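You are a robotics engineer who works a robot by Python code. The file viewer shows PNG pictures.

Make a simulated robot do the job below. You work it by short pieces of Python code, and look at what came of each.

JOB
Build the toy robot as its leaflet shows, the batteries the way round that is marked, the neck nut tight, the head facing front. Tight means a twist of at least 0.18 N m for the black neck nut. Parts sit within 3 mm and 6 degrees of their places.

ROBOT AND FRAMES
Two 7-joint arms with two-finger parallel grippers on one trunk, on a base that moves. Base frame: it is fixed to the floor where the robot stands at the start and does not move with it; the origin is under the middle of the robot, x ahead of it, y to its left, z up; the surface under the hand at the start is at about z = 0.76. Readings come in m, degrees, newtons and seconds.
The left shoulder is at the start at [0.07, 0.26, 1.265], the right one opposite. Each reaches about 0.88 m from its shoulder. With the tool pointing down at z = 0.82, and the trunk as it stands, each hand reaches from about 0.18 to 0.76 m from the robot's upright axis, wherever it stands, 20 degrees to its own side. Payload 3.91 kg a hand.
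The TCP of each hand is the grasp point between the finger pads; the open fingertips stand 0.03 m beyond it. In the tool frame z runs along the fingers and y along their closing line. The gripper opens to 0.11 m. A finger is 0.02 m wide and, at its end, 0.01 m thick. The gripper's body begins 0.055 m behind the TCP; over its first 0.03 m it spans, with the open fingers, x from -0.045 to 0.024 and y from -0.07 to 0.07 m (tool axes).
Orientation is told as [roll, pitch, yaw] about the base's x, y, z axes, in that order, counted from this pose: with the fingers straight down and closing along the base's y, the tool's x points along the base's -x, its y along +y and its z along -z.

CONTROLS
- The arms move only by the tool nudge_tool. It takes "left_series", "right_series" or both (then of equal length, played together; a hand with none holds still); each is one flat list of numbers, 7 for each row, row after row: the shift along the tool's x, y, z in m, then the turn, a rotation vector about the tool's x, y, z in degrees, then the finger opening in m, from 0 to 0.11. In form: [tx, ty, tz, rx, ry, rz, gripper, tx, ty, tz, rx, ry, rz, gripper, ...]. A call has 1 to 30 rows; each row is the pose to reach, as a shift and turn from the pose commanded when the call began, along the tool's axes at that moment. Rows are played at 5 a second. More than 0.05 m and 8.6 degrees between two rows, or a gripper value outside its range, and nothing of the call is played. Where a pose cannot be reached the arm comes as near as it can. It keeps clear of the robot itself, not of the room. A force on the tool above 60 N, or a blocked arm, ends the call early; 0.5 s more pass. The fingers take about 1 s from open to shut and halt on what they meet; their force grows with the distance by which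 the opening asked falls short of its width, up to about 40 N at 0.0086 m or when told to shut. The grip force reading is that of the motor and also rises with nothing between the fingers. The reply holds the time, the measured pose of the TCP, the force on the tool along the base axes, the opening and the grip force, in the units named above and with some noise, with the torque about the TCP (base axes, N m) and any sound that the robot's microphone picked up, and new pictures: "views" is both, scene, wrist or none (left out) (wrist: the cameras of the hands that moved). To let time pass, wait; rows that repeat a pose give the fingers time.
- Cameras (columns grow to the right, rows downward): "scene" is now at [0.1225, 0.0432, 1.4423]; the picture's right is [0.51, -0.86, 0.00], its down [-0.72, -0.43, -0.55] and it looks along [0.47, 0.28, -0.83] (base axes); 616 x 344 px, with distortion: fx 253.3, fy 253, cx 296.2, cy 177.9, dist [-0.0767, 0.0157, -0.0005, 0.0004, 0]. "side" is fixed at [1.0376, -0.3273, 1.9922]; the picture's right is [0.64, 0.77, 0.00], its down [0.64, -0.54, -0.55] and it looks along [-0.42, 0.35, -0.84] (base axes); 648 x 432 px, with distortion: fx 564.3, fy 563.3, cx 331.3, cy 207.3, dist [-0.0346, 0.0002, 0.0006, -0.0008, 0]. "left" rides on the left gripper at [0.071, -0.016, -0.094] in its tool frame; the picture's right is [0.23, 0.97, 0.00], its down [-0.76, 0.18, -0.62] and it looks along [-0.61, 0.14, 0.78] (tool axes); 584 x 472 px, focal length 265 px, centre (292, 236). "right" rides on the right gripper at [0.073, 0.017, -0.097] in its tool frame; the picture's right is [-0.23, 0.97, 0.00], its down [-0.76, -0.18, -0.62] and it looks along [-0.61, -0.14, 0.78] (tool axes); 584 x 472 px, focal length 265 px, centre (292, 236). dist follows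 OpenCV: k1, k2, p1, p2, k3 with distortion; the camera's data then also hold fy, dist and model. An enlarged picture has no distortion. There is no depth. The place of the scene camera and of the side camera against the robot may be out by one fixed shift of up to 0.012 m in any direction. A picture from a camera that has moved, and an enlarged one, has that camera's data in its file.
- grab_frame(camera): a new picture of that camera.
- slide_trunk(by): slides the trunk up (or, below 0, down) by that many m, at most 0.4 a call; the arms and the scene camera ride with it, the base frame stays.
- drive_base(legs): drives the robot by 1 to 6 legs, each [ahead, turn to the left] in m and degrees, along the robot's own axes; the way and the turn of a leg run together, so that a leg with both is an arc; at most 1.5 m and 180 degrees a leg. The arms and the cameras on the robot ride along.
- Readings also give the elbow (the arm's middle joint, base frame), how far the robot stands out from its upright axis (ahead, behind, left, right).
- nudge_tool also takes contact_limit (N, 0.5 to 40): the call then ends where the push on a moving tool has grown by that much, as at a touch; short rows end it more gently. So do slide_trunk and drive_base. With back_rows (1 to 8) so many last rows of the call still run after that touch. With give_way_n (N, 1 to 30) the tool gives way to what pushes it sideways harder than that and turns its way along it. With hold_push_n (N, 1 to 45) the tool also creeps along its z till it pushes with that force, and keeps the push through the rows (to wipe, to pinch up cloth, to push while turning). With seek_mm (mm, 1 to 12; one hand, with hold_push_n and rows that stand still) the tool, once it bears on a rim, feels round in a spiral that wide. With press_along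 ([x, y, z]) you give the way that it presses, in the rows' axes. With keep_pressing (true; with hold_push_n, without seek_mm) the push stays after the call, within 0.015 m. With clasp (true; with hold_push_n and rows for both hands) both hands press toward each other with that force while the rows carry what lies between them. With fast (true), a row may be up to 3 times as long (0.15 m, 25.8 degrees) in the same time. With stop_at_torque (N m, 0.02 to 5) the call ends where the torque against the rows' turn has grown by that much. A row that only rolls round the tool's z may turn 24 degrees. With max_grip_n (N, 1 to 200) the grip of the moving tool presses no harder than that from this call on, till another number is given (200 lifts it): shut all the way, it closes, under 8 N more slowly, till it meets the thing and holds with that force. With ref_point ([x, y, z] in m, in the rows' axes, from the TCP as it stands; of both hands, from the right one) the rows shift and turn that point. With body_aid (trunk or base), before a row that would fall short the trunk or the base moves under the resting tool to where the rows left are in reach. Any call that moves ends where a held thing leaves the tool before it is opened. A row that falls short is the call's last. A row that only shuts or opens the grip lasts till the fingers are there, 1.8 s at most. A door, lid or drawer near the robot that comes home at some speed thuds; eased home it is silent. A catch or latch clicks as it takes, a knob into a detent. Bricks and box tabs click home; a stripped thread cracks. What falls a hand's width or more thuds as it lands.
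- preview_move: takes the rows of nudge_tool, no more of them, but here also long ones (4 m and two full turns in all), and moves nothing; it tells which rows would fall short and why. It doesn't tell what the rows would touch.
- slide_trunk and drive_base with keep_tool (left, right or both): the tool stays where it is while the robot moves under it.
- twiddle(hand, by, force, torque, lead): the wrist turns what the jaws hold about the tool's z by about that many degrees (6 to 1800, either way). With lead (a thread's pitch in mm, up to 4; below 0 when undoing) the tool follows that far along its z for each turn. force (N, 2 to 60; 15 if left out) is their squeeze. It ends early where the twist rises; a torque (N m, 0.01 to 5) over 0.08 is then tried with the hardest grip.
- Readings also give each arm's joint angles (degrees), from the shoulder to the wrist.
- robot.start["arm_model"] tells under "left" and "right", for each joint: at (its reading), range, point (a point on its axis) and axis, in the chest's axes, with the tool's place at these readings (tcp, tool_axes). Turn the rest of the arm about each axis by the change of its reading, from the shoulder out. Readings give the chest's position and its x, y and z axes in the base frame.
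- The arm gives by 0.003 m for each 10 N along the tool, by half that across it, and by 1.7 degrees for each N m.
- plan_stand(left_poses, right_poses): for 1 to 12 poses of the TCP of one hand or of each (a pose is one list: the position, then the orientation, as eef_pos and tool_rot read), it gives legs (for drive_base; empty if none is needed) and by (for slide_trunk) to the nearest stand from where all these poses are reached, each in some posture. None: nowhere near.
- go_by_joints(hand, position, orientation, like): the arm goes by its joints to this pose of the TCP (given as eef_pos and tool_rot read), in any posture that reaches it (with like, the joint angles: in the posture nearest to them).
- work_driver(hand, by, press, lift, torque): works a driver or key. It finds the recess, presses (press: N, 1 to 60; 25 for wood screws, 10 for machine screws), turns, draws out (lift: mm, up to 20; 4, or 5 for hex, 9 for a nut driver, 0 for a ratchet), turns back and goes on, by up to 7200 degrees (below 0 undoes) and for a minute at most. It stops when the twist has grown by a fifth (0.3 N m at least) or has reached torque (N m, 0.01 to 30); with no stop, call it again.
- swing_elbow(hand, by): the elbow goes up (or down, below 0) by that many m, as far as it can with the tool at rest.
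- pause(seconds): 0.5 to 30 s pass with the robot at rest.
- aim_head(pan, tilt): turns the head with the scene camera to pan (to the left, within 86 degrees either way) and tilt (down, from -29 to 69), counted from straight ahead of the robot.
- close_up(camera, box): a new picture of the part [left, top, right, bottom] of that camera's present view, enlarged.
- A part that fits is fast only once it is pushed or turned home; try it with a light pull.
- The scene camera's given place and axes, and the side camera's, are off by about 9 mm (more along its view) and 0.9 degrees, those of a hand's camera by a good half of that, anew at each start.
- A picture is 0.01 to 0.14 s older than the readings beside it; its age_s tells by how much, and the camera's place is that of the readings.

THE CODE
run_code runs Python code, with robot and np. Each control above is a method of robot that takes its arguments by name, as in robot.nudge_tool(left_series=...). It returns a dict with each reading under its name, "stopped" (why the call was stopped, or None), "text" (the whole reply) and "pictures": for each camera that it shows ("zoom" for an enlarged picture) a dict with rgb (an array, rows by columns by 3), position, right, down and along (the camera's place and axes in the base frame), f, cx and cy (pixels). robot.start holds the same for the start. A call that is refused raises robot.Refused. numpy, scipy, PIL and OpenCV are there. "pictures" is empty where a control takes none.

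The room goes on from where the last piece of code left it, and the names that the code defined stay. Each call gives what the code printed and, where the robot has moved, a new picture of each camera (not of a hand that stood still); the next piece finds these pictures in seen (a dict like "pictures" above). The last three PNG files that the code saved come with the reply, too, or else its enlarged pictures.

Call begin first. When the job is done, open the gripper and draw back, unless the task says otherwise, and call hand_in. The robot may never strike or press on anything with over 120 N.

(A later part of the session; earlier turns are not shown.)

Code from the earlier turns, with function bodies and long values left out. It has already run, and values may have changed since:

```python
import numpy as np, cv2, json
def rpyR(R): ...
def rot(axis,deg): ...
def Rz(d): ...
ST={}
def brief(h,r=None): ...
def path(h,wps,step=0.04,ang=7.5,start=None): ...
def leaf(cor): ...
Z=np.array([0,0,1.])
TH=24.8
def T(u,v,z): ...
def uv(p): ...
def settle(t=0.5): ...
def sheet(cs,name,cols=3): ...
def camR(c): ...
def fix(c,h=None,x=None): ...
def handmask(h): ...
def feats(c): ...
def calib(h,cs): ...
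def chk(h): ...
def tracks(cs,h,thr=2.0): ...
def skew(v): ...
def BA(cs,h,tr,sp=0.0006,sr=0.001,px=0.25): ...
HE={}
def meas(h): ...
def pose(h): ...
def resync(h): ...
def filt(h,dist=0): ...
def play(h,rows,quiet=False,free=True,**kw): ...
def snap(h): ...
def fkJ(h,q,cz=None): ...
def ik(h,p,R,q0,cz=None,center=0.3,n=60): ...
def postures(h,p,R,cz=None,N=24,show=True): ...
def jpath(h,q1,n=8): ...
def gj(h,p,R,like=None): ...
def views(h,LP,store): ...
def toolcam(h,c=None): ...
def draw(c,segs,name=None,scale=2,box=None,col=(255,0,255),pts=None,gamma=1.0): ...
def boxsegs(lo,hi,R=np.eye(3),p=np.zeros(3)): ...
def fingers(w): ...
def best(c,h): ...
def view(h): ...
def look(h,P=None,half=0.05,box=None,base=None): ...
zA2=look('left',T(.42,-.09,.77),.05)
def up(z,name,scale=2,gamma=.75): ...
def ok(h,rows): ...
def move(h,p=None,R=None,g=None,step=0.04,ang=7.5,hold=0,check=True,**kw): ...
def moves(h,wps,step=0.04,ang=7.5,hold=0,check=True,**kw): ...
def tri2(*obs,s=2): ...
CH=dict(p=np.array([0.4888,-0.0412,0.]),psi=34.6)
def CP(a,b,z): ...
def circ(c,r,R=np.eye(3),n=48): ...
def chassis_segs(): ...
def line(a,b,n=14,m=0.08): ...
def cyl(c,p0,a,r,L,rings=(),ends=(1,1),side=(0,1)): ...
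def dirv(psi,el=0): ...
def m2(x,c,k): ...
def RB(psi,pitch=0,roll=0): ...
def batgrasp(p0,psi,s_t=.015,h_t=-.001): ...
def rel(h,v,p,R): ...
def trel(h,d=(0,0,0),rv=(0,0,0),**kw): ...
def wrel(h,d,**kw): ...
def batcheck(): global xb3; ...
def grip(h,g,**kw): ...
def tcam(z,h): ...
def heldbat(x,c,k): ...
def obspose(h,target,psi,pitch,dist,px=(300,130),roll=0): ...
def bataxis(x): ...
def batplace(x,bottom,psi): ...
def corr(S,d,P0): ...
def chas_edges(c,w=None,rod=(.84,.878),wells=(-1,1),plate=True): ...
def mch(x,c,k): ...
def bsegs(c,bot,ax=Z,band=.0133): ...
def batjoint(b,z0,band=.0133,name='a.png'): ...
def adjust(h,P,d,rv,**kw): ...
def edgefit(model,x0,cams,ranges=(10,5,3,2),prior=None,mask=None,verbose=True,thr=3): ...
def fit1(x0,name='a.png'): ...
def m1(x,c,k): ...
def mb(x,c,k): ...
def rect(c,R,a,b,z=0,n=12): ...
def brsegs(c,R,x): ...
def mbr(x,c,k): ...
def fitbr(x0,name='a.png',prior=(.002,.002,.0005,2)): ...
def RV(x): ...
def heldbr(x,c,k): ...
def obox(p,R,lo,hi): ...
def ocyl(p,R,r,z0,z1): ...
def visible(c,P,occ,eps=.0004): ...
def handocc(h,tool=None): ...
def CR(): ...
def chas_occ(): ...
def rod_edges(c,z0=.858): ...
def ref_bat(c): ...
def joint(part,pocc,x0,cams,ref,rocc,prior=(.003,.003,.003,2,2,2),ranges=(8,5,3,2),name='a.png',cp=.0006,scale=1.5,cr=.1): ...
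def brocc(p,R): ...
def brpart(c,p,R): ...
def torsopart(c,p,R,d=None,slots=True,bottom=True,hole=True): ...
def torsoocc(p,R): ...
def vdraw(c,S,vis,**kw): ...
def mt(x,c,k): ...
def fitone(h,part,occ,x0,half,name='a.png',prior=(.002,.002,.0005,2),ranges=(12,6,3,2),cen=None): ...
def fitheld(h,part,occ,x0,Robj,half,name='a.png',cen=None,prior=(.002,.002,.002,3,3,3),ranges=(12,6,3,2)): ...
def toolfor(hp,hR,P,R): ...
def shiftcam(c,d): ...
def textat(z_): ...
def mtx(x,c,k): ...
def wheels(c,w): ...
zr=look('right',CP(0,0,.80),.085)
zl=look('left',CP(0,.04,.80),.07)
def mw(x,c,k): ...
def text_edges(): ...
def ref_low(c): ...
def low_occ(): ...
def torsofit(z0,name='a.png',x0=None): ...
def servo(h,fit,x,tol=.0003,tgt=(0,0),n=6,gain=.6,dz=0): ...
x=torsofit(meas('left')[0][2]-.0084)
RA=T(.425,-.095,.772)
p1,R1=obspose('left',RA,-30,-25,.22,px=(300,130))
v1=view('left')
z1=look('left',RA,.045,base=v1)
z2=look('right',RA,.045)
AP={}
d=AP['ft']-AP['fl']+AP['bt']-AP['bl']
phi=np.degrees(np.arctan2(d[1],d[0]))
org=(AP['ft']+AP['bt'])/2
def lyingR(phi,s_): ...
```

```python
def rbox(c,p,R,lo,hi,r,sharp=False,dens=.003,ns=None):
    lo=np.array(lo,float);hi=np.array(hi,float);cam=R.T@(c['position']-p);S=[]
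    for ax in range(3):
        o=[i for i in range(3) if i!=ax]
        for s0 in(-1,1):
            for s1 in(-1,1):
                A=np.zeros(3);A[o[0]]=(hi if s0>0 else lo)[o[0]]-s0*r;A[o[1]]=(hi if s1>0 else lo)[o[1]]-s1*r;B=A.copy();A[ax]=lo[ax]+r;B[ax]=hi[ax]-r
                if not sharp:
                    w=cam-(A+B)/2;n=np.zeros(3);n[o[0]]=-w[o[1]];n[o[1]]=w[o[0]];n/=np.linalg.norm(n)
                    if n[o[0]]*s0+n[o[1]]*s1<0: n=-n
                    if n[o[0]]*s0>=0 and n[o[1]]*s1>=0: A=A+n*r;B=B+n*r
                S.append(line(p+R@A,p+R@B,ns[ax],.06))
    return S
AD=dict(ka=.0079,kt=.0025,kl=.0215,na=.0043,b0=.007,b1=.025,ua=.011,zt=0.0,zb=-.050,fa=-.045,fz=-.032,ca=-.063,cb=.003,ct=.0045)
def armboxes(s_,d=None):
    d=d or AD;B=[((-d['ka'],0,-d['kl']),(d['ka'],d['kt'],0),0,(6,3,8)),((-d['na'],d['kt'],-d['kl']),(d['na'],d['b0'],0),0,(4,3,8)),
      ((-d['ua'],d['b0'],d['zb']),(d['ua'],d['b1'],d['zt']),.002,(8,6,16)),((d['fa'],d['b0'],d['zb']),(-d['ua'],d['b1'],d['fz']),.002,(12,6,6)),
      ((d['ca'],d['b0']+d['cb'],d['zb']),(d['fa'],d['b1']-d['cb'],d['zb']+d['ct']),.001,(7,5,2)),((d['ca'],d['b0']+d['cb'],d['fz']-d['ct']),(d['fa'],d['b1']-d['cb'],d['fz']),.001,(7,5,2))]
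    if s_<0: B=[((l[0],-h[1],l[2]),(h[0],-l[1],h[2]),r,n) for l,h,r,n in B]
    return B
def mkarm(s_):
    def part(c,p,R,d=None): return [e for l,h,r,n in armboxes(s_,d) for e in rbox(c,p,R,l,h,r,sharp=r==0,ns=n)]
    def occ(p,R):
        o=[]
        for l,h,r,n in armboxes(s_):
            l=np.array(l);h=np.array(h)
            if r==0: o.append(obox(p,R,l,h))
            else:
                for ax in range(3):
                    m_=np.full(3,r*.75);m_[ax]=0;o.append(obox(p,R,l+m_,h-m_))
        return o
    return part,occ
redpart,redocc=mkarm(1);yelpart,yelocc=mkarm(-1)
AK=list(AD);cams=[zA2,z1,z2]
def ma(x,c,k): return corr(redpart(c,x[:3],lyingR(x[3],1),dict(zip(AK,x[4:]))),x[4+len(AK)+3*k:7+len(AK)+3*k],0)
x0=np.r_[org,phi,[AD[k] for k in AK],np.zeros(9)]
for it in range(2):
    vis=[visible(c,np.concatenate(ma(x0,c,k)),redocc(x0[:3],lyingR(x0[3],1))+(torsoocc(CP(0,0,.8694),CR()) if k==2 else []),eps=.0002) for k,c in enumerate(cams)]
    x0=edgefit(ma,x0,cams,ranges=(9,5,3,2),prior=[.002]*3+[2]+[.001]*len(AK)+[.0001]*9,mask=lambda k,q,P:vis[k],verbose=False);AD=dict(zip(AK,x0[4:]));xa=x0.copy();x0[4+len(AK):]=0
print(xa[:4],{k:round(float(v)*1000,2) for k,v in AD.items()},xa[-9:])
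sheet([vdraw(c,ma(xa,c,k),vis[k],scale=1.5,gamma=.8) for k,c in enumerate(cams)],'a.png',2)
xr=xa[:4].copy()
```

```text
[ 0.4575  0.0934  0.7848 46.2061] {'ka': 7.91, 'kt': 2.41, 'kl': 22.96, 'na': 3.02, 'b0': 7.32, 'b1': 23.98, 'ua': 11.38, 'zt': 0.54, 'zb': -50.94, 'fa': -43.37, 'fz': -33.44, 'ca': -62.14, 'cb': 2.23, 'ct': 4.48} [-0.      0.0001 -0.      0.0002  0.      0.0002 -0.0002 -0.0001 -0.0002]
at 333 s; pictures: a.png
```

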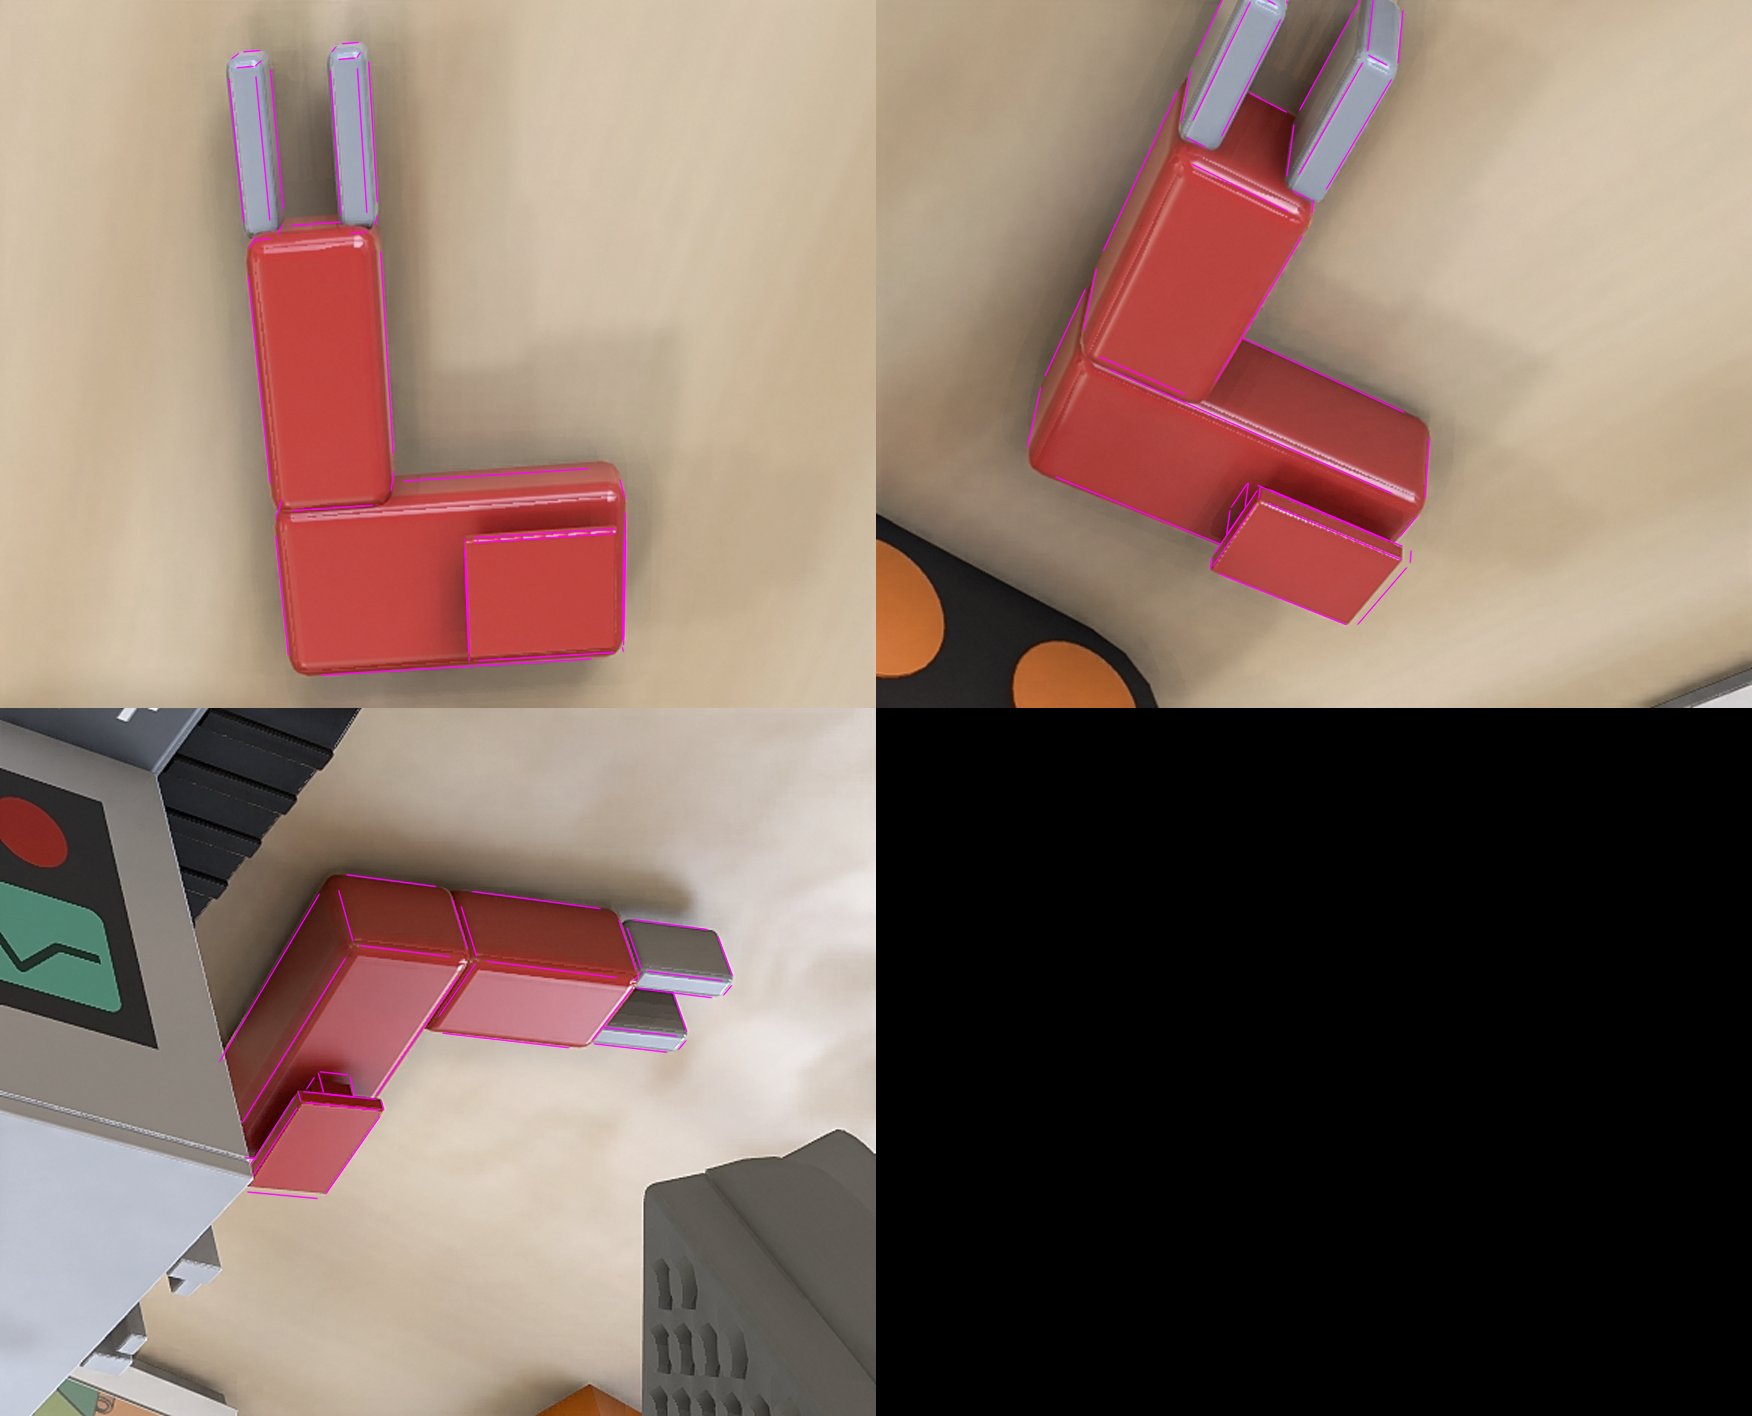

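```python
def rbox(c,p,R,lo,hi,r,sharp=False,ns=None):
    lo=np.array(lo,float);hi=np.array(hi,float);cam=R.T@(c['position']-p);S=[];mid=(lo+hi)/2
    for ax in range(3):
        o=[i for i in range(3) if i!=ax]
        for s0 in(-1,1):
            for s1 in(-1,1):
                A=np.zeros(3);A[o[0]]=(hi if s0>0 else lo)[o[0]]-s0*r;A[o[1]]=(hi if s1>0 else lo)[o[1]]-s1*r;B=A.copy();A[ax]=lo[ax]+r;B[ax]=hi[ax]-r
                if not sharp:
                    w=cam-(A+B)/2;n=np.zeros(3);n[o[0]]=-w[o[1]];n[o[1]]=w[o[0]];n/=np.linalg.norm(n)
                    if n[o[0]]*s0+n[o[1]]*s1<0: n=-n
                    if n[o[0]]*s0>=-.05 and n[o[1]]*s1>=-.05: A=A+n*r;B=B+n*r
                    else: A=mid+(A-mid)*.1;B=mid+(B-mid)*.1
                S.append(line(p+R@A,p+R@B,ns[ax],.06))
    return S
AD=dict(ka=.0079,kt=.0026,kl=.022,na=.0043,b0=.0072,b1=.0248,ua=.0114,zt=.0015,zb=-.050,fa=-.0434,fz=-.0325,ca=-.0621,cb=.0025,ct=.0045)
x0=np.r_[xa[:3]-dirv(xa[3])*.001,xa[3],[AD[k] for k in AK],xa[-9:]]
for it in range(2):
    vis=[visible(c,np.concatenate(ma(x0,c,k)),redocc(x0[:3],lyingR(x0[3],1))+(torsoocc(CP(0,0,.8694),CR()) if k==2 else []),eps=.0001) for k,c in enumerate(cams)]
    x0=edgefit(ma,x0,cams,ranges=(4,3,2),prior=[.002]*3+[2]+[.001]*len(AK)+[.0001]*9,mask=lambda k,q,P:vis[k],verbose=False);AD=dict(zip(AK,x0[4:]));xa=x0.copy()
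print(xa[:4],{k:round(float(v)*1000,2) for k,v in AD.items()},xa[-9:])
sheet([vdraw(c,ma(xa,c,k),vis[k],scale=1.5,gamma=.8) for k,c in enumerate(cams)],'a.png',2)
xr=xa[:4].copy()
```

```text
[ 0.4564  0.0926  0.7849 46.368 ] {'ka': 7.74, 'kt': 2.67, 'kl': 21.59, 'na': 4.58, 'b0': 7.5, 'b1': 23.93, 'ua': 11.67, 'zt': 1.78, 'zb': -49.56, 'fa': -43.6, 'fz': -31.89, 'ca': -61.82, 'cb': 2.26, 'ct': 4.61} [-0.0002  0.0003 -0.0001  0.0003 -0.0001  0.0003 -0.0001 -0.0002 -0.0002]
at 333 s; pictures: a.png
```

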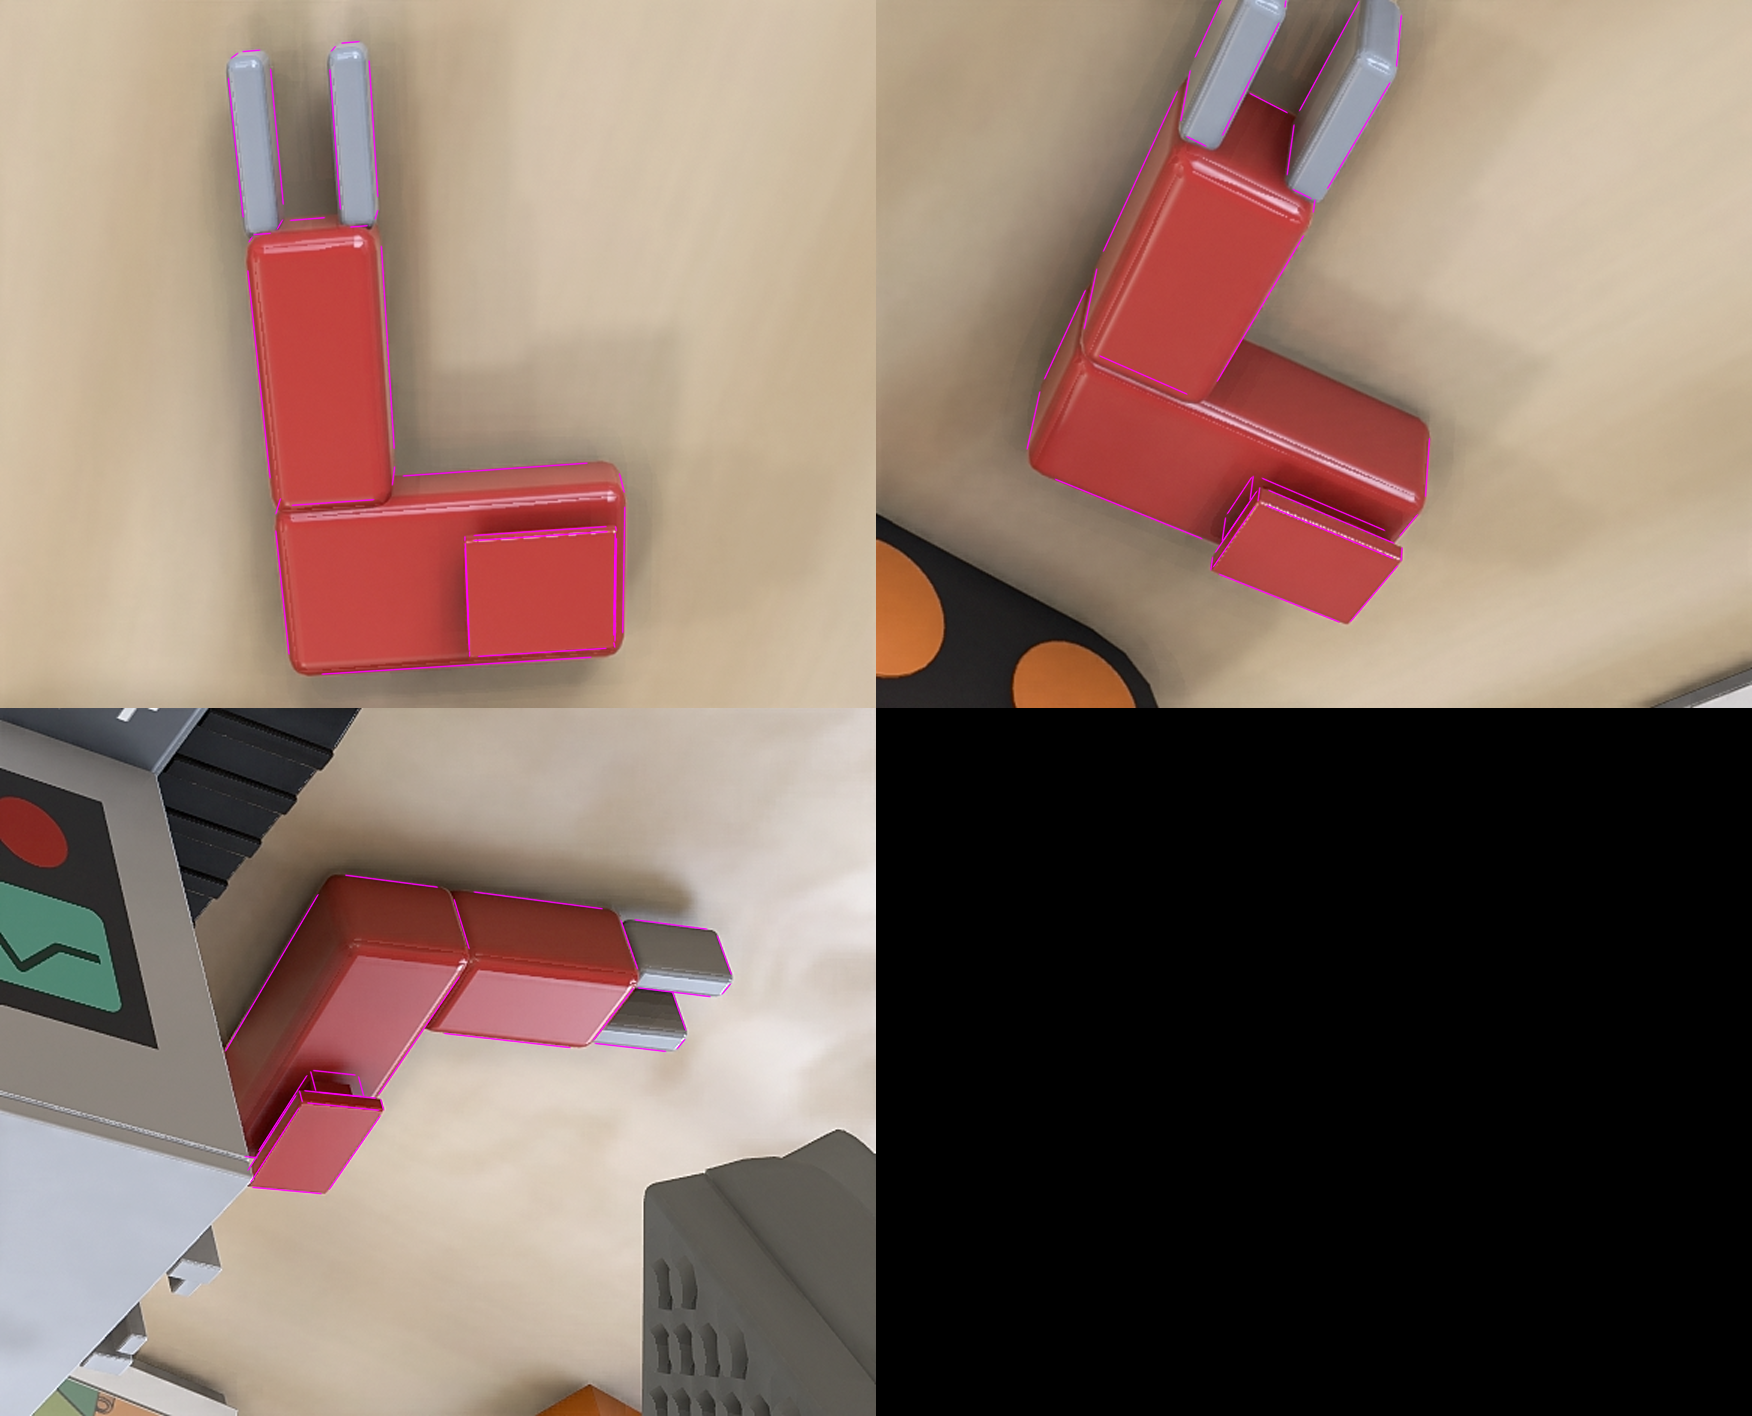

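```python
AD['na']=.004;AD['b1']=.0243
def handpts(h,w):
    P=[]
    def bx(lo,hi,n):
        g=np.meshgrid(*[np.linspace(lo[i],hi[i],n[i]) for i in range(3)]);q=np.stack([a.ravel() for a in g],1);P.append(q)
    for s_ in(-1,1):
        bx((-.01,s_*w/2,.008),(.01,s_*(w/2+.01),.03),(3,2,4));bx((-.011,s_*w/2,-.055),(.011,s_*(w/2+.018),.008),(3,2,7))
    nf=sum(len(q) for q in P)
    bx((-.045,-.07,-.085),(.024,.07,-.055),(6,11,3));bx((-.05,-.07,-.14),(.05,.07,-.085),(5,7,4));bx((-.05,-.05,-.26),(.05,.05,-.14),(4,4,5))
    o=HE[h][0];bx(o-[.025,.025,.03],o+[.025,.025,.015],(3,3,3))
    return np.concatenate(P),nf
def boxdist(Q,p,R,lo,hi):
    q=(Q-p)@R;d=np.maximum(np.array(lo)-q,q-np.array(hi));return np.linalg.norm(np.maximum(d,0),axis=1)+np.minimum(d.max(1),0)
RU=Rz(TH);TOP=[.8694]
def obstacles():
    o={'table':(np.zeros(3),RU,(.32,-.475,.72),(.93,.575,.760)),'sill':(np.zeros(3),RU,(-.4,.503,.85),(.79,.7,.887)),'window':(np.zeros(3),RU,(-.4,.6,0),(1,.8,2)),'wall':(np.zeros(3),RU,(.94,-1,0),(1.1,1,2)),
    'chassis':(CP(0,0,0),CR(),(-.056,-.069,.76),(.056,.069,.801)),'torso':(CP(0,0,0),CR(),(-.028,-.049,.8),(.028,.049,TOP[0])),'rod':(CP(0,0,0),CR(),(-.003,-.003,.8),(.003,.003,.906)),
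    'leaf1':(T(.514,0,.76),RU@rot([0,1,0],30),(0,-.456,0),(.006,-.028,.305)),'leaf1foot':(np.zeros(3),RU,(.53,-.456,.76),(.68,-.028,.80)),'leaf2':(T(.722,0,.76),RU@rot([0,1,0],30),(0,-.44,0),(.006,-.017,.305)),'leaf2foot':(np.zeros(3),RU,(.73,-.44,.76),(.9,-.017,.80)),
    'leaf1leg':(np.zeros(3),RU,(.60,-.40,.76),(.67,-.09,.92)),'leaf2leg':(np.zeros(3),RU,(.81,-.39,.76),(.88,-.08,.92))}
    for k,(u,v,r,z) in SMALL.items(): o[k]=(np.zeros(3),RU,(u-r,v-r,.76),(u+r,v+r,z))
    o.update(EXTRA);return o
SMALL={'head':(.382,.166,.03,.802),'green':(.362,.082,.018,.785),'orange':(.50,.07,.025,.785),'lime':(.50,.14,.018,.785)};EXTRA={}
def clear(h,wps,show=True):
    rows=path(h,wps,.01,4);best={};oh='right' if h=='left' else 'left';po,Ro_=meas(oh);wo=ST[oh+'_grip_width']/2
    O=obstacles();O['ofing1']=(po,Ro_,(-.011,wo,-.055),(.011,wo+.018,.03));O['ofing2']=(po,Ro_,(-.011,-wo-.018,-.055),(.011,-wo,.03));O['obody']=(po,Ro_,(-.05,-.07,-.26),(.105,.07,-.055))
    for p,R,g in rows:
        P,nf=handpts(h,max(g,ST[h+'_grip_width'] if g==0 else g));Q=P@R.T+p
        for k,b in O.items(): best[k]=min(best.get(k,9),boxdist(Q,*b).min())
    out={k:round(float(d)*1000) for k,d in sorted(best.items(),key=lambda t:t[1]) if d<.03}
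    if show: print('clear mm',out)
    return out
PHI=126.
o_=T(.45,-.03,.7849)
def armtilt(org,phi):
    R=RB(phi,45);tip=np.array([org[0],org[1],.7601+.0088])+dirv(phi)*(AD['zt']-.020);return tip-.03*R[:,2],R
for nm,(p,R) in [('a pick',(xr[:3]+[-.04,-.01,.01],RB(-43.6))),('a lay',(T(.42,-.07,.795),RB(PHI-90))),('tilt',armtilt(o_,PHI)),('stand',(T(.43,-.01,.813),RB(-55,-45))),('regrasp',(T(.43,-.03,.823),RB(-55))),('ins',(CP(0,.058,.885),RB(-235.4))),('ins hi',(CP(0,.058,.95),RB(-235.4)))]:
    print(nm);postures('left',p,R,N=8)
```

```text
a pick
   [  55.    5. -103.   73.  -64.  -29.   89.] mg 20 elbow uvz [0.39 0.12 1.16] j5 [ 0.45 -0.09  1.05]
   [  9.  -7. -38.  78.  37. -90. -64.] mg 16 elbow uvz [0.16 0.06 1.02] j5 [ 0.34 -0.09  0.99]
a lay
   [ 12.  -3. -19.  78. -53. -89.  86.] mg 20 elbow uvz [0.18 0.09 1.02] j5 [0.4  0.   0.99]
   [ 45.  10. -82.  72. -72. -41. 155.] mg 12 elbow uvz [0.35 0.15 1.12] j5 [ 0.46 -0.04  1.04]
tilt
   [  41.   34.  -93.   78.  -17.    2. -142.] mg 30 elbow uvz [0.3  0.3  1.13] j5 [0.41 0.16 0.98]
   [ 61. -15. 137.  67.  71. -36. -63.] mg 8 elbow uvz [0.39 0.04 1.18] j5 [0.46 0.14 0.98]
   [ 10.   7.   0.  67. -70. -35. 167.] mg 5 elbow uvz [0.18 0.17 1.02] j5 [0.4  0.18 0.94]
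stand
   [ 37.  39. -86.  86. -22.  -1.  35.] mg 58 elbow uvz [0.28 0.33 1.13] j5 [0.4  0.18 1.  ]
   [ 16.  30. -40.  83. -51. -12.  15.] mg 33 elbow uvz [0.2  0.29 1.06] j5 [0.4  0.19 0.99]
regrasp
   [  61.   14. -108.   84.  -62.  -25.   80.] mg 22 elbow uvz [0.41 0.18 1.2 ] j5 [ 0.46 -0.02  1.08]
   [  6.  -3. -20.  90.  -7. -96. -51.] mg 19 elbow uvz [0.15 0.09 1.01] j5 [0.36 0.01 1.  ]
   [  9.  -1. -35.  87.  44. -97. -87.] mg 18 elbow uvz [0.17 0.1  1.01] j5 [ 0.35 -0.04  1.  ]
ins
   [  71.   -9. -113.   77.  -66.  -14.  -82.] mg 14 elbow uvz [0.42 0.03 1.25] j5 [ 0.44 -0.18  1.15]
   [  16.  -11.  -47.   84.   20. -104.  130.] mg 11 elbow uvz [0.2  0.03 1.04] j5 [ 0.35 -0.15  1.06]
ins hi
   [  20.  -10.  -49.   93.   21. -115.  132.] mg 0 elbow uvz [0.22 0.03 1.04] j5 [ 0.36 -0.15  1.11]
at 333 s; pictures: none, as the robot has not moved
```

```python
def lyfit(h,s_,x0,name='a.png',half=.05,ranges=(10,5,3,2)):
    part,occ=mkarm(s_);L0=lyingR(0,s_)
    return fitone(h,lambda c,p,R:part(c,p,R@L0),lambda p,R:occ(p,R@L0),np.array(x0),half,name=name,ranges=ranges,cen=x0[:3]+Rz(x0[3])@L0@np.array([-.02,s_*.01,-.026]))
def foregrasp(x,s_,yawoff):
    P=x[:3]+lyingR(x[3],s_)@np.array([-.0275,0,-.0407]);return np.array([P[0],P[1],x[2]-.0243+.004+.03]),RB(x[3]+yawoff)
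p,R=foregrasp(xr,1,-90)
wp=[(p+[-.01,.02,.09],R,.036),(p+[0,0,.035],R)];clear('left',wp+[(p,R)])
moves('left',wp,step=.015,ang=6);settle()
xr,v=lyfit('left',1,xr)
p,R=rel('left',v,*foregrasp(xr,1,-90));move('left',p,R,step=.005,contact_limit=3);settle()
xr,v=lyfit('left',1,xr,'b.png');pt,Rt=v['tool'];d=Rt.T@(foregrasp(xr,1,-90)[0]-pt);print(d)
```

```text
clear mm {'table': 5}
left [0.4077, 0.0822, 0.8291] [-0.3, 0.1, -43.5] F [-0.4, 0.3, -0.2] M [-0.02, -0.03, 0.0] w 0.0548 gf 0.1 j [63.0, 4.5, -111.9, 82.8, -62.8, -23.4, 101.5] stop None ["left joints allow a turn about the tool's z of: [290.0, -80.0]"]
fit [ 0.4571  0.092   0.7847 46.2961] med px 0.36 n 153
 in tool [-0.0288  0.0409  0.0443] yaw diff 89.85
left [0.4091, 0.0808, 0.7951] [0.0, 0.1, -43.6] F [0.4, -0.1, 0.0] M [-0.01, -0.01, 0.02] w 0.0359 gf 0.0 j [60.2, 2.7, -114.6, 76.1, -58.0, -23.0, 97.0] stop None ["left joints allow a turn about the tool's z of: [290.0, -240.0]"]
fit [ 0.457   0.0927  0.7846 46.2462] med px 0.35 n 154
 in tool [-0.0265  0.0413  0.0104] yaw diff 89.9
[0.0011 0.0007 0.0007]
at 339 s; pictures: scene, left, side, a.png, b.png
```

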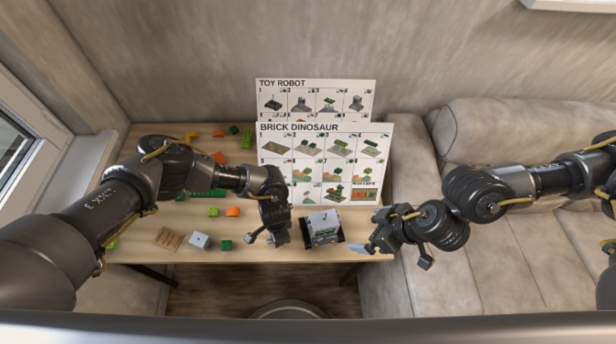

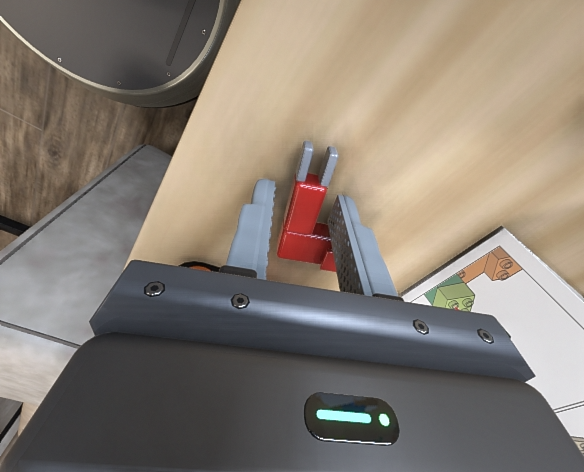

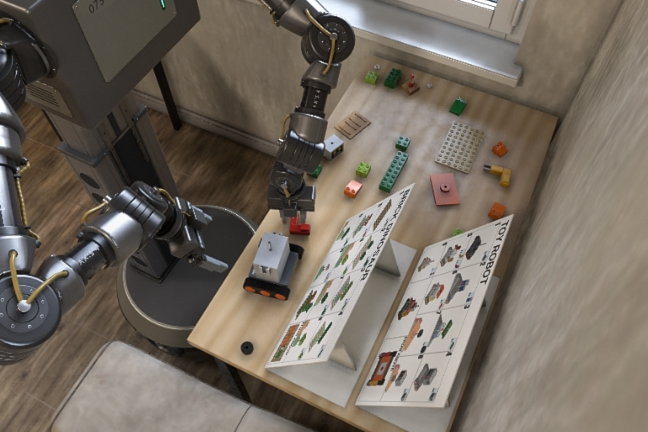

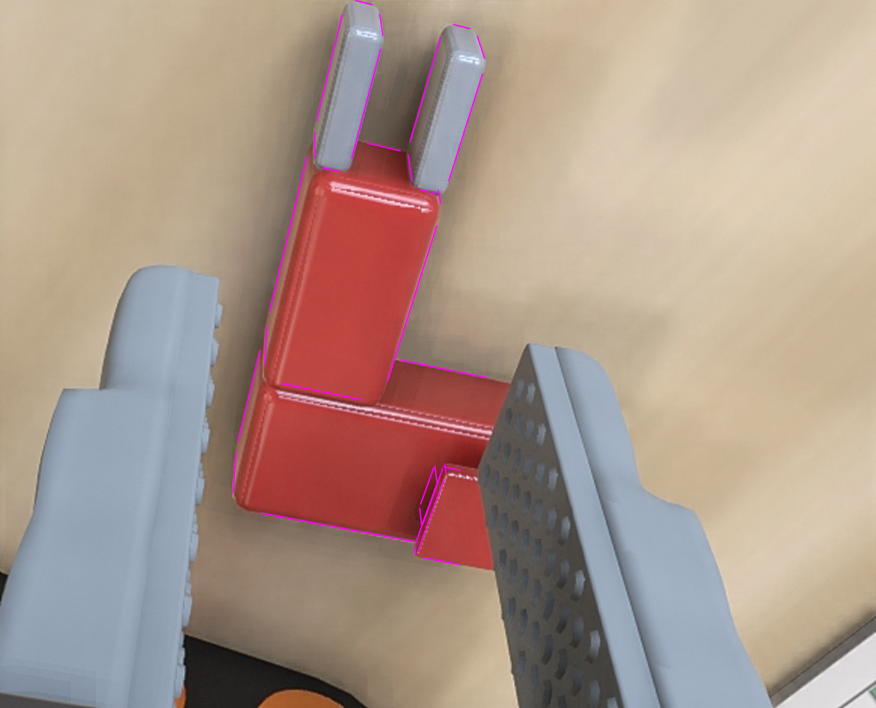

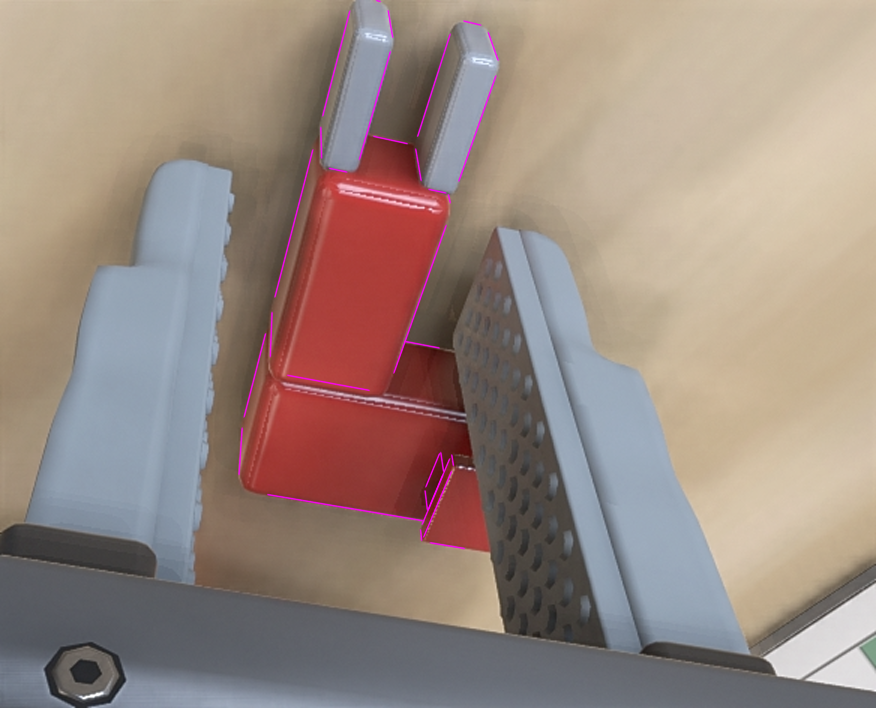

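```python
def mkarm(s_):
    def part(c,p,R,d=None): return [e for i,(l,h,r,n) in enumerate(armboxes(s_,d)) if i!=1 for e in rbox(c,p,R,l,h,r,sharp=r==0,ns=n)]
    return part,(redocc if s_>0 else yelocc)
redpart,_=mkarm(1);yelpart,_=mkarm(-1)
trel('left',(0,d[1],0),check=False,quiet=True)
xl=np.r_[T(.44,-.025,xr[2]),PHI];pl,Rl=foregrasp(xl,1,-90);pl[2]=pose('left')[0][2]
p,R=pose('left');wp=[(p+[0,0,.025],R),(pl+[0,0,.025],Rl),(pl+[0,0,.005],Rl)]
clear('left',wp);assert ok('left',path('left',wp))
grip('left',0.0,max_grip_n=22)
moves('left',wp,step=.01,ang=6)
move('left',pl+[0,0,-.003],Rl,step=.001,contact_limit=2.5,check=False,free=False)
grip('left',.036,quiet=True);settle()
wrel('left',(0,0,.05),step=.01,check=False,quiet=True);settle()
xr,v=lyfit('left',1,xl)
```

```text
clear mm {'table': 10, 'torso': 27}
left [0.4115, 0.0819, 0.7955] [0.0, 0.2, -43.6] F [-0.1, 0.06, -0.15] M [-0.01, 0.03, 0.0] w 0.0169 gf 19.6 j [60.2, 2.7, -114.5, 75.9, -58.0, -22.9, 96.8] stop None ["left joints allow a turn about the tool's z of: [290.0, -240.0]"]
left [0.4124, 0.1127, 0.8] [0.1, -0.2, 35.9] F [-0.5, -0.4, 0.1] M [-0.01, 0.02, 0.03] w 0.0169 gf 19.4 j [52.6, 9.7, -96.4, 75.3, -66.6, -32.3, 164.0] stop None ["left joints allow a turn about the tool's z of: [360.0, -180.0]"]
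left [0.4118, 0.1122, 0.7947] [0.1, -0.1, 35.9] F [-0.2, -0.2, 0.8] M [-0.04, -0.01, 0.02] w 0.0169 gf 19.4 j [52.1, 9.4, -96.6, 74.1, -65.7, -32.2, 162.9] stop stopped in row 8 (left hand): the force on the tool changed by as much as was asked; the commanded pose now lies on the row's line, as far along as the tool got ["left joints allow a turn about the tool's z of: [360.0, -170.0]", "stopped in row 8 (left hand): the force on the tool changed by as much as was asked; the commanded pose now lies on the row's line, as far along as the tool got"]
fit [  0.4101   0.1613   0.7844 126.5303] med px 0.34 n 139
 in tool [-0.0269  0.0395  0.0615] yaw diff 90.63
at 351 s; pictures: scene, left, side, a.png
```

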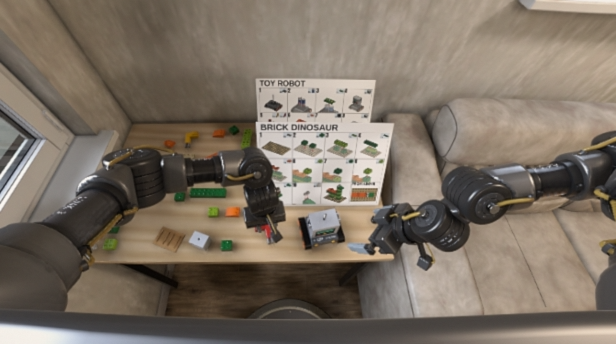

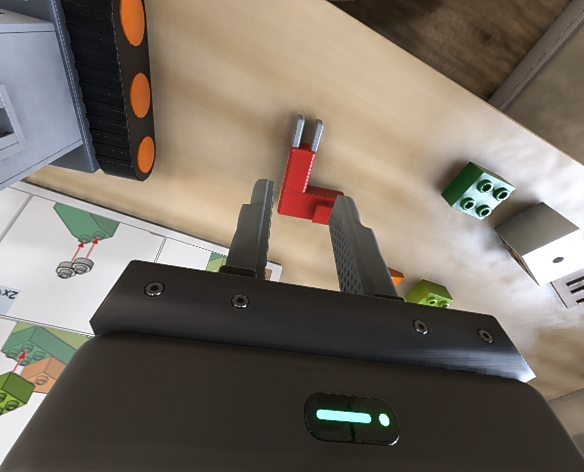

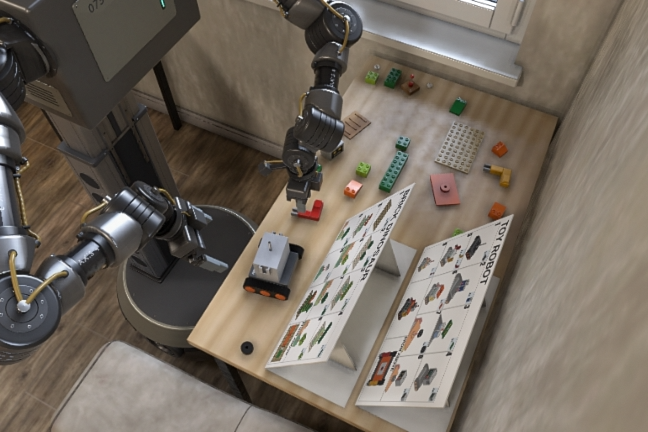

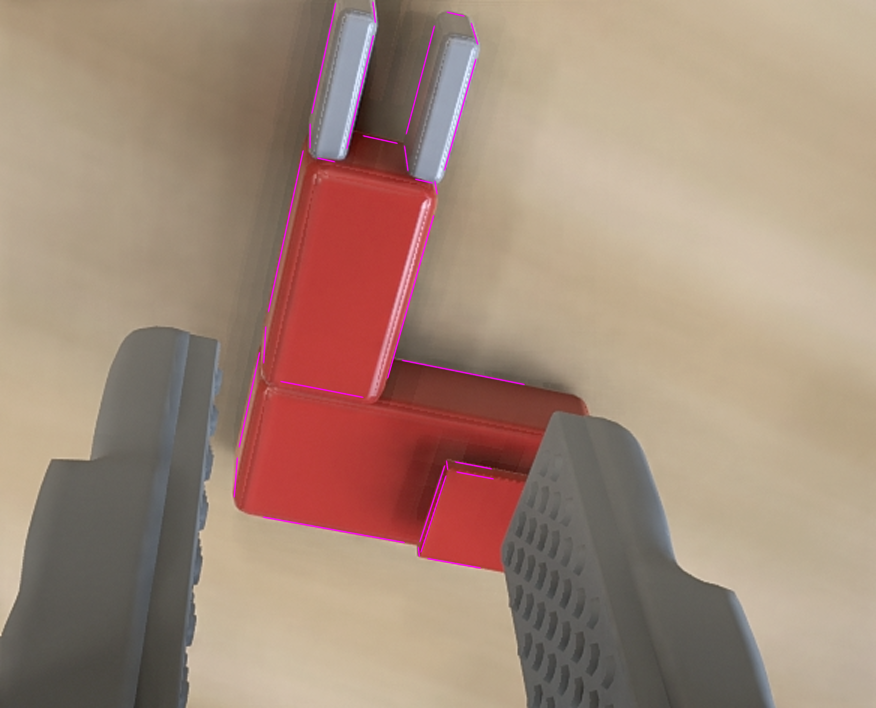

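```python
def go(h,wps,minc=8,ignore=(),**kw):
    c=clear(h,wps);bad={k:d for k,d in c.items() if d<minc and k not in ignore}
    if bad: raise RuntimeError(f'too close {bad}')
    return moves(h,wps,**kw)
pg,Rg=armtilt(xr[:3],xr[3])
go('left',[(T(.42,0,.90),RB(-10),.04),(T(.42,0,.90),RB(-110))],step=.02,quiet=True)
go('left',[(T(.42,0,.90),RB(-200,10)),(pg+[0,0,.045],Rg)],step=.02);settle()
xr,v=lyfit('left',1,xr)
pg,Rg=armtilt(xr[:3],xr[3]);pg[2]+=xr[2]-.7846+.002
p,R=rel('left',v,pg,Rg);go('left',[(p,R)],ignore=('table',),step=.005,contact_limit=3);settle()
xr,v=lyfit('left',1,xr,'b.png');pt,Rt=v['tool'];pg,Rg=armtilt(xr[:3],xr[3]);pg[2]+=xr[2]-.7846;d=pg-pt;print(d,Rt.T@d)
```

```text
clear mm {}
clear mm {}
left [0.408, 0.1641, 0.8345] [-0.1, 45.1, 126.5] F [0.0, 0.0, 0.3] M [0.02, -0.02, 0.03] w 0.0403 gf 0.0 j [58.4, 35.0, -122.2, 90.5, 1.4, -2.0, -125.5] stop None ["left joints allow a turn about the tool's z of: [60.0, -350.0]"]
fit [  0.4096   0.1611   0.7836 126.1135] med px 0.59 n 151
 in tool [-0.0336  0.0009  0.0381] yaw diff -0.46
clear mm {'table': 3, 'orange': 14, 'green': 29}
left [0.4086, 0.163, 0.7927] [0.2, 45.2, 126.1] F [0.0, 0.4, -0.8] M [0.01, -0.01, 0.02] w 0.0403 gf 0.0 j [53.6, 31.5, -121.9, 81.2, 3.6, 2.5, -127.0] stop None ["left joints allow a turn about the tool's z of: [60.0, -360.0]"]
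fit [  0.4099   0.1614   0.7842 126.2711] med px 0.44 n 174
 in tool [-0.0035 -0.0007  0.0075] yaw diff 0.17
[ 0.0004  0.0005 -0.0022] [-0.0017 -0.0007  0.0015]
at 363 s; pictures: scene, left, side, a.png, b.png
```

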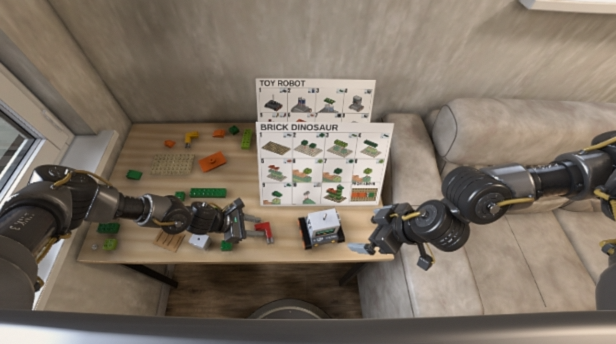

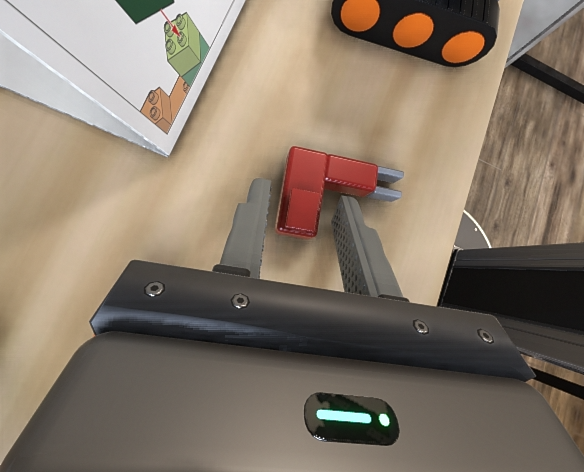

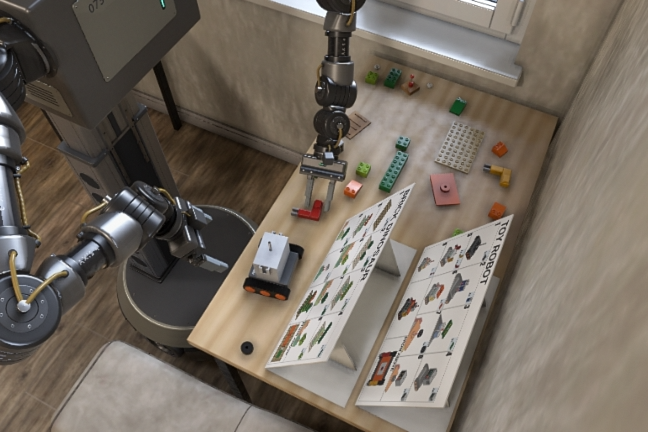

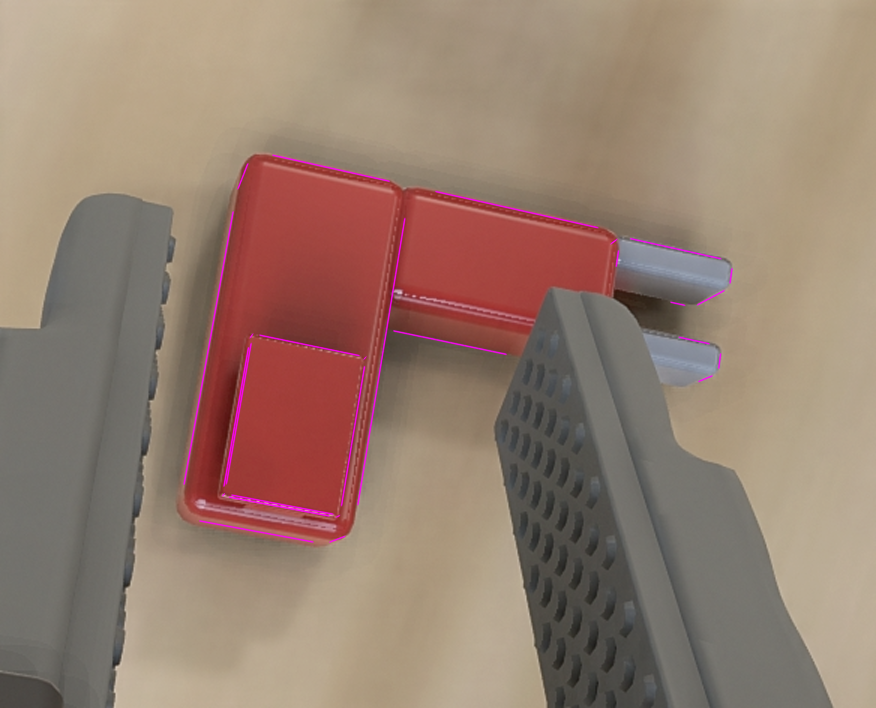

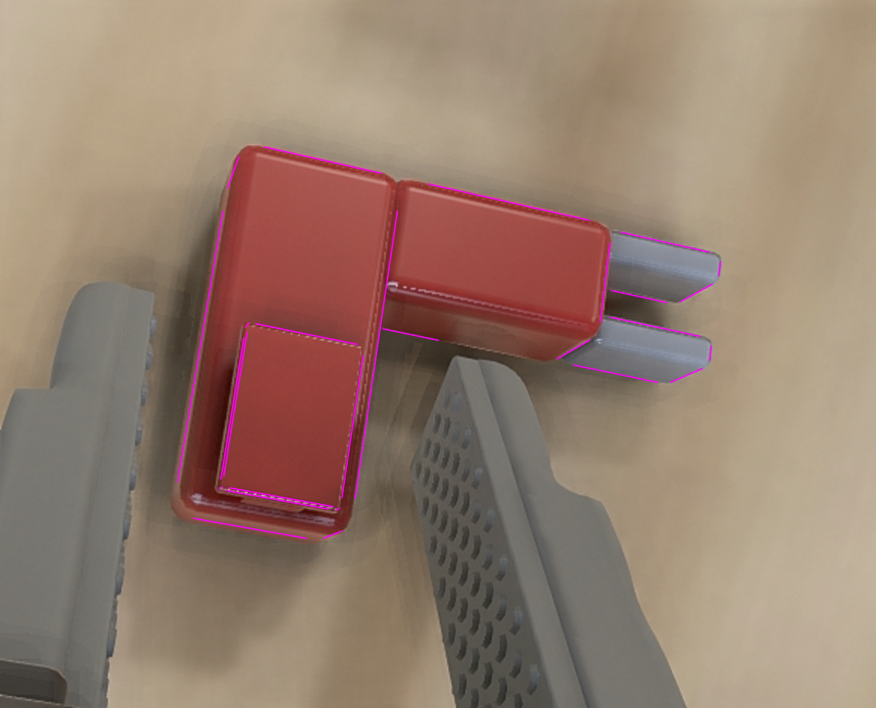

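```python
wrel('left',d,step=.001,contact_limit=2.5,check=False,free=False,quiet=True)
hp0=Rt.T@(xr[:3]-(pt+d));hR0=Rt.T@lyingR(xr[3],1)
grip('left',0.0,max_grip_n=30)
wrel('left',(0,0,.03),step=.008,check=False,quiet=True);go('left',[(T(.42,0,.89),None)],step=.02,quiet=True);settle()
hp,hR=fitheld('left',redpart,redocc,np.r_[hp0,0,0,0],hR0,.05,cen=hp0+hR0@np.array([-.02,.01,-.026]),prior=(.001,.001,.001,1.5,1.5,1.5),ranges=(6,3,2))
ZST=.7598-AD['zb']
ps,Rs=toolfor(hp,hR,T(.44,-.055,ZST+.006),CR());print(uv(ps),rpyR(Rs))
go('left',[(T(.42,0,.90),RB(-170,15))],step=.02,ang=7,quiet=True)
go('left',[(T(.42,-.01,.90),RB(-90,-15)),(ps+[0,0,.06],Rs),(ps,Rs)],step=.015,ang=7);settle()
zl=look('left',T(.42,-.06,.785),.05);zr=look('right',T(.42,-.06,.785),.05)
x0=np.r_[CR().T@(T(.44,-.055,ZST+.006)-CH['p']),0,0,0]
x=joint(redpart,redocc,x0,[zl,zr],lambda c:[],torsoocc(CP(0,0,.8694),CR()),name='b.png',cp=.0005)
```

```text
left [0.409, 0.1631, 0.7895] [0.1, 45.2, 126.0] F [0.08, 0.09, 0.33] M [-0.03, 0.0, 0.01] w 0.0226 gf 26.7 j [53.4, 31.2, -121.8, 80.5, 3.6, 3.0, -127.0] stop None ["left joints allow a turn about the tool's z of: [60.0, -360.0]"]
clear mm {}
fit [-0.0023  0.0005  0.0054 -0.0973  0.035  -0.2422] med px 0.32 n 143
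[ 0.4414 -0.0603  0.8176] [  0.4157 -44.9245 124.0897]
clear mm {}
clear mm {'torso': 7, 'chassis': 8, 'leaf1leg': 14, 'leaf1': 18, 'rod': 18, 'leaf1foot': 19, 'table': 29}
Traceback (most recent call last):
  File "code80", line 10, in <module>
    go('left',[(T(.42,-.01,.90),RB(-90,-15)),(ps+[0,0,.06],Rs),(ps,Rs)],step=.015,ang=7);settle()
    ~~^^^^^^^^^^^^^^^^^^^^^^^^^^^^^^^^^^^^^^^^^^^^^^^^^^^^^^^^^^^^^^^^^^^^^^^^^^^^^^^^^^
  File "code79", line 4, in go
    if bad: raise RuntimeError(f'too close {bad}')
            ^^^^^^^^^^^^^^^^^^^^^^^^^^^^^^^^^^^^^^
RuntimeError: too close {'torso': 7}
at 372 s; pictures: scene, left, side, a.png
```

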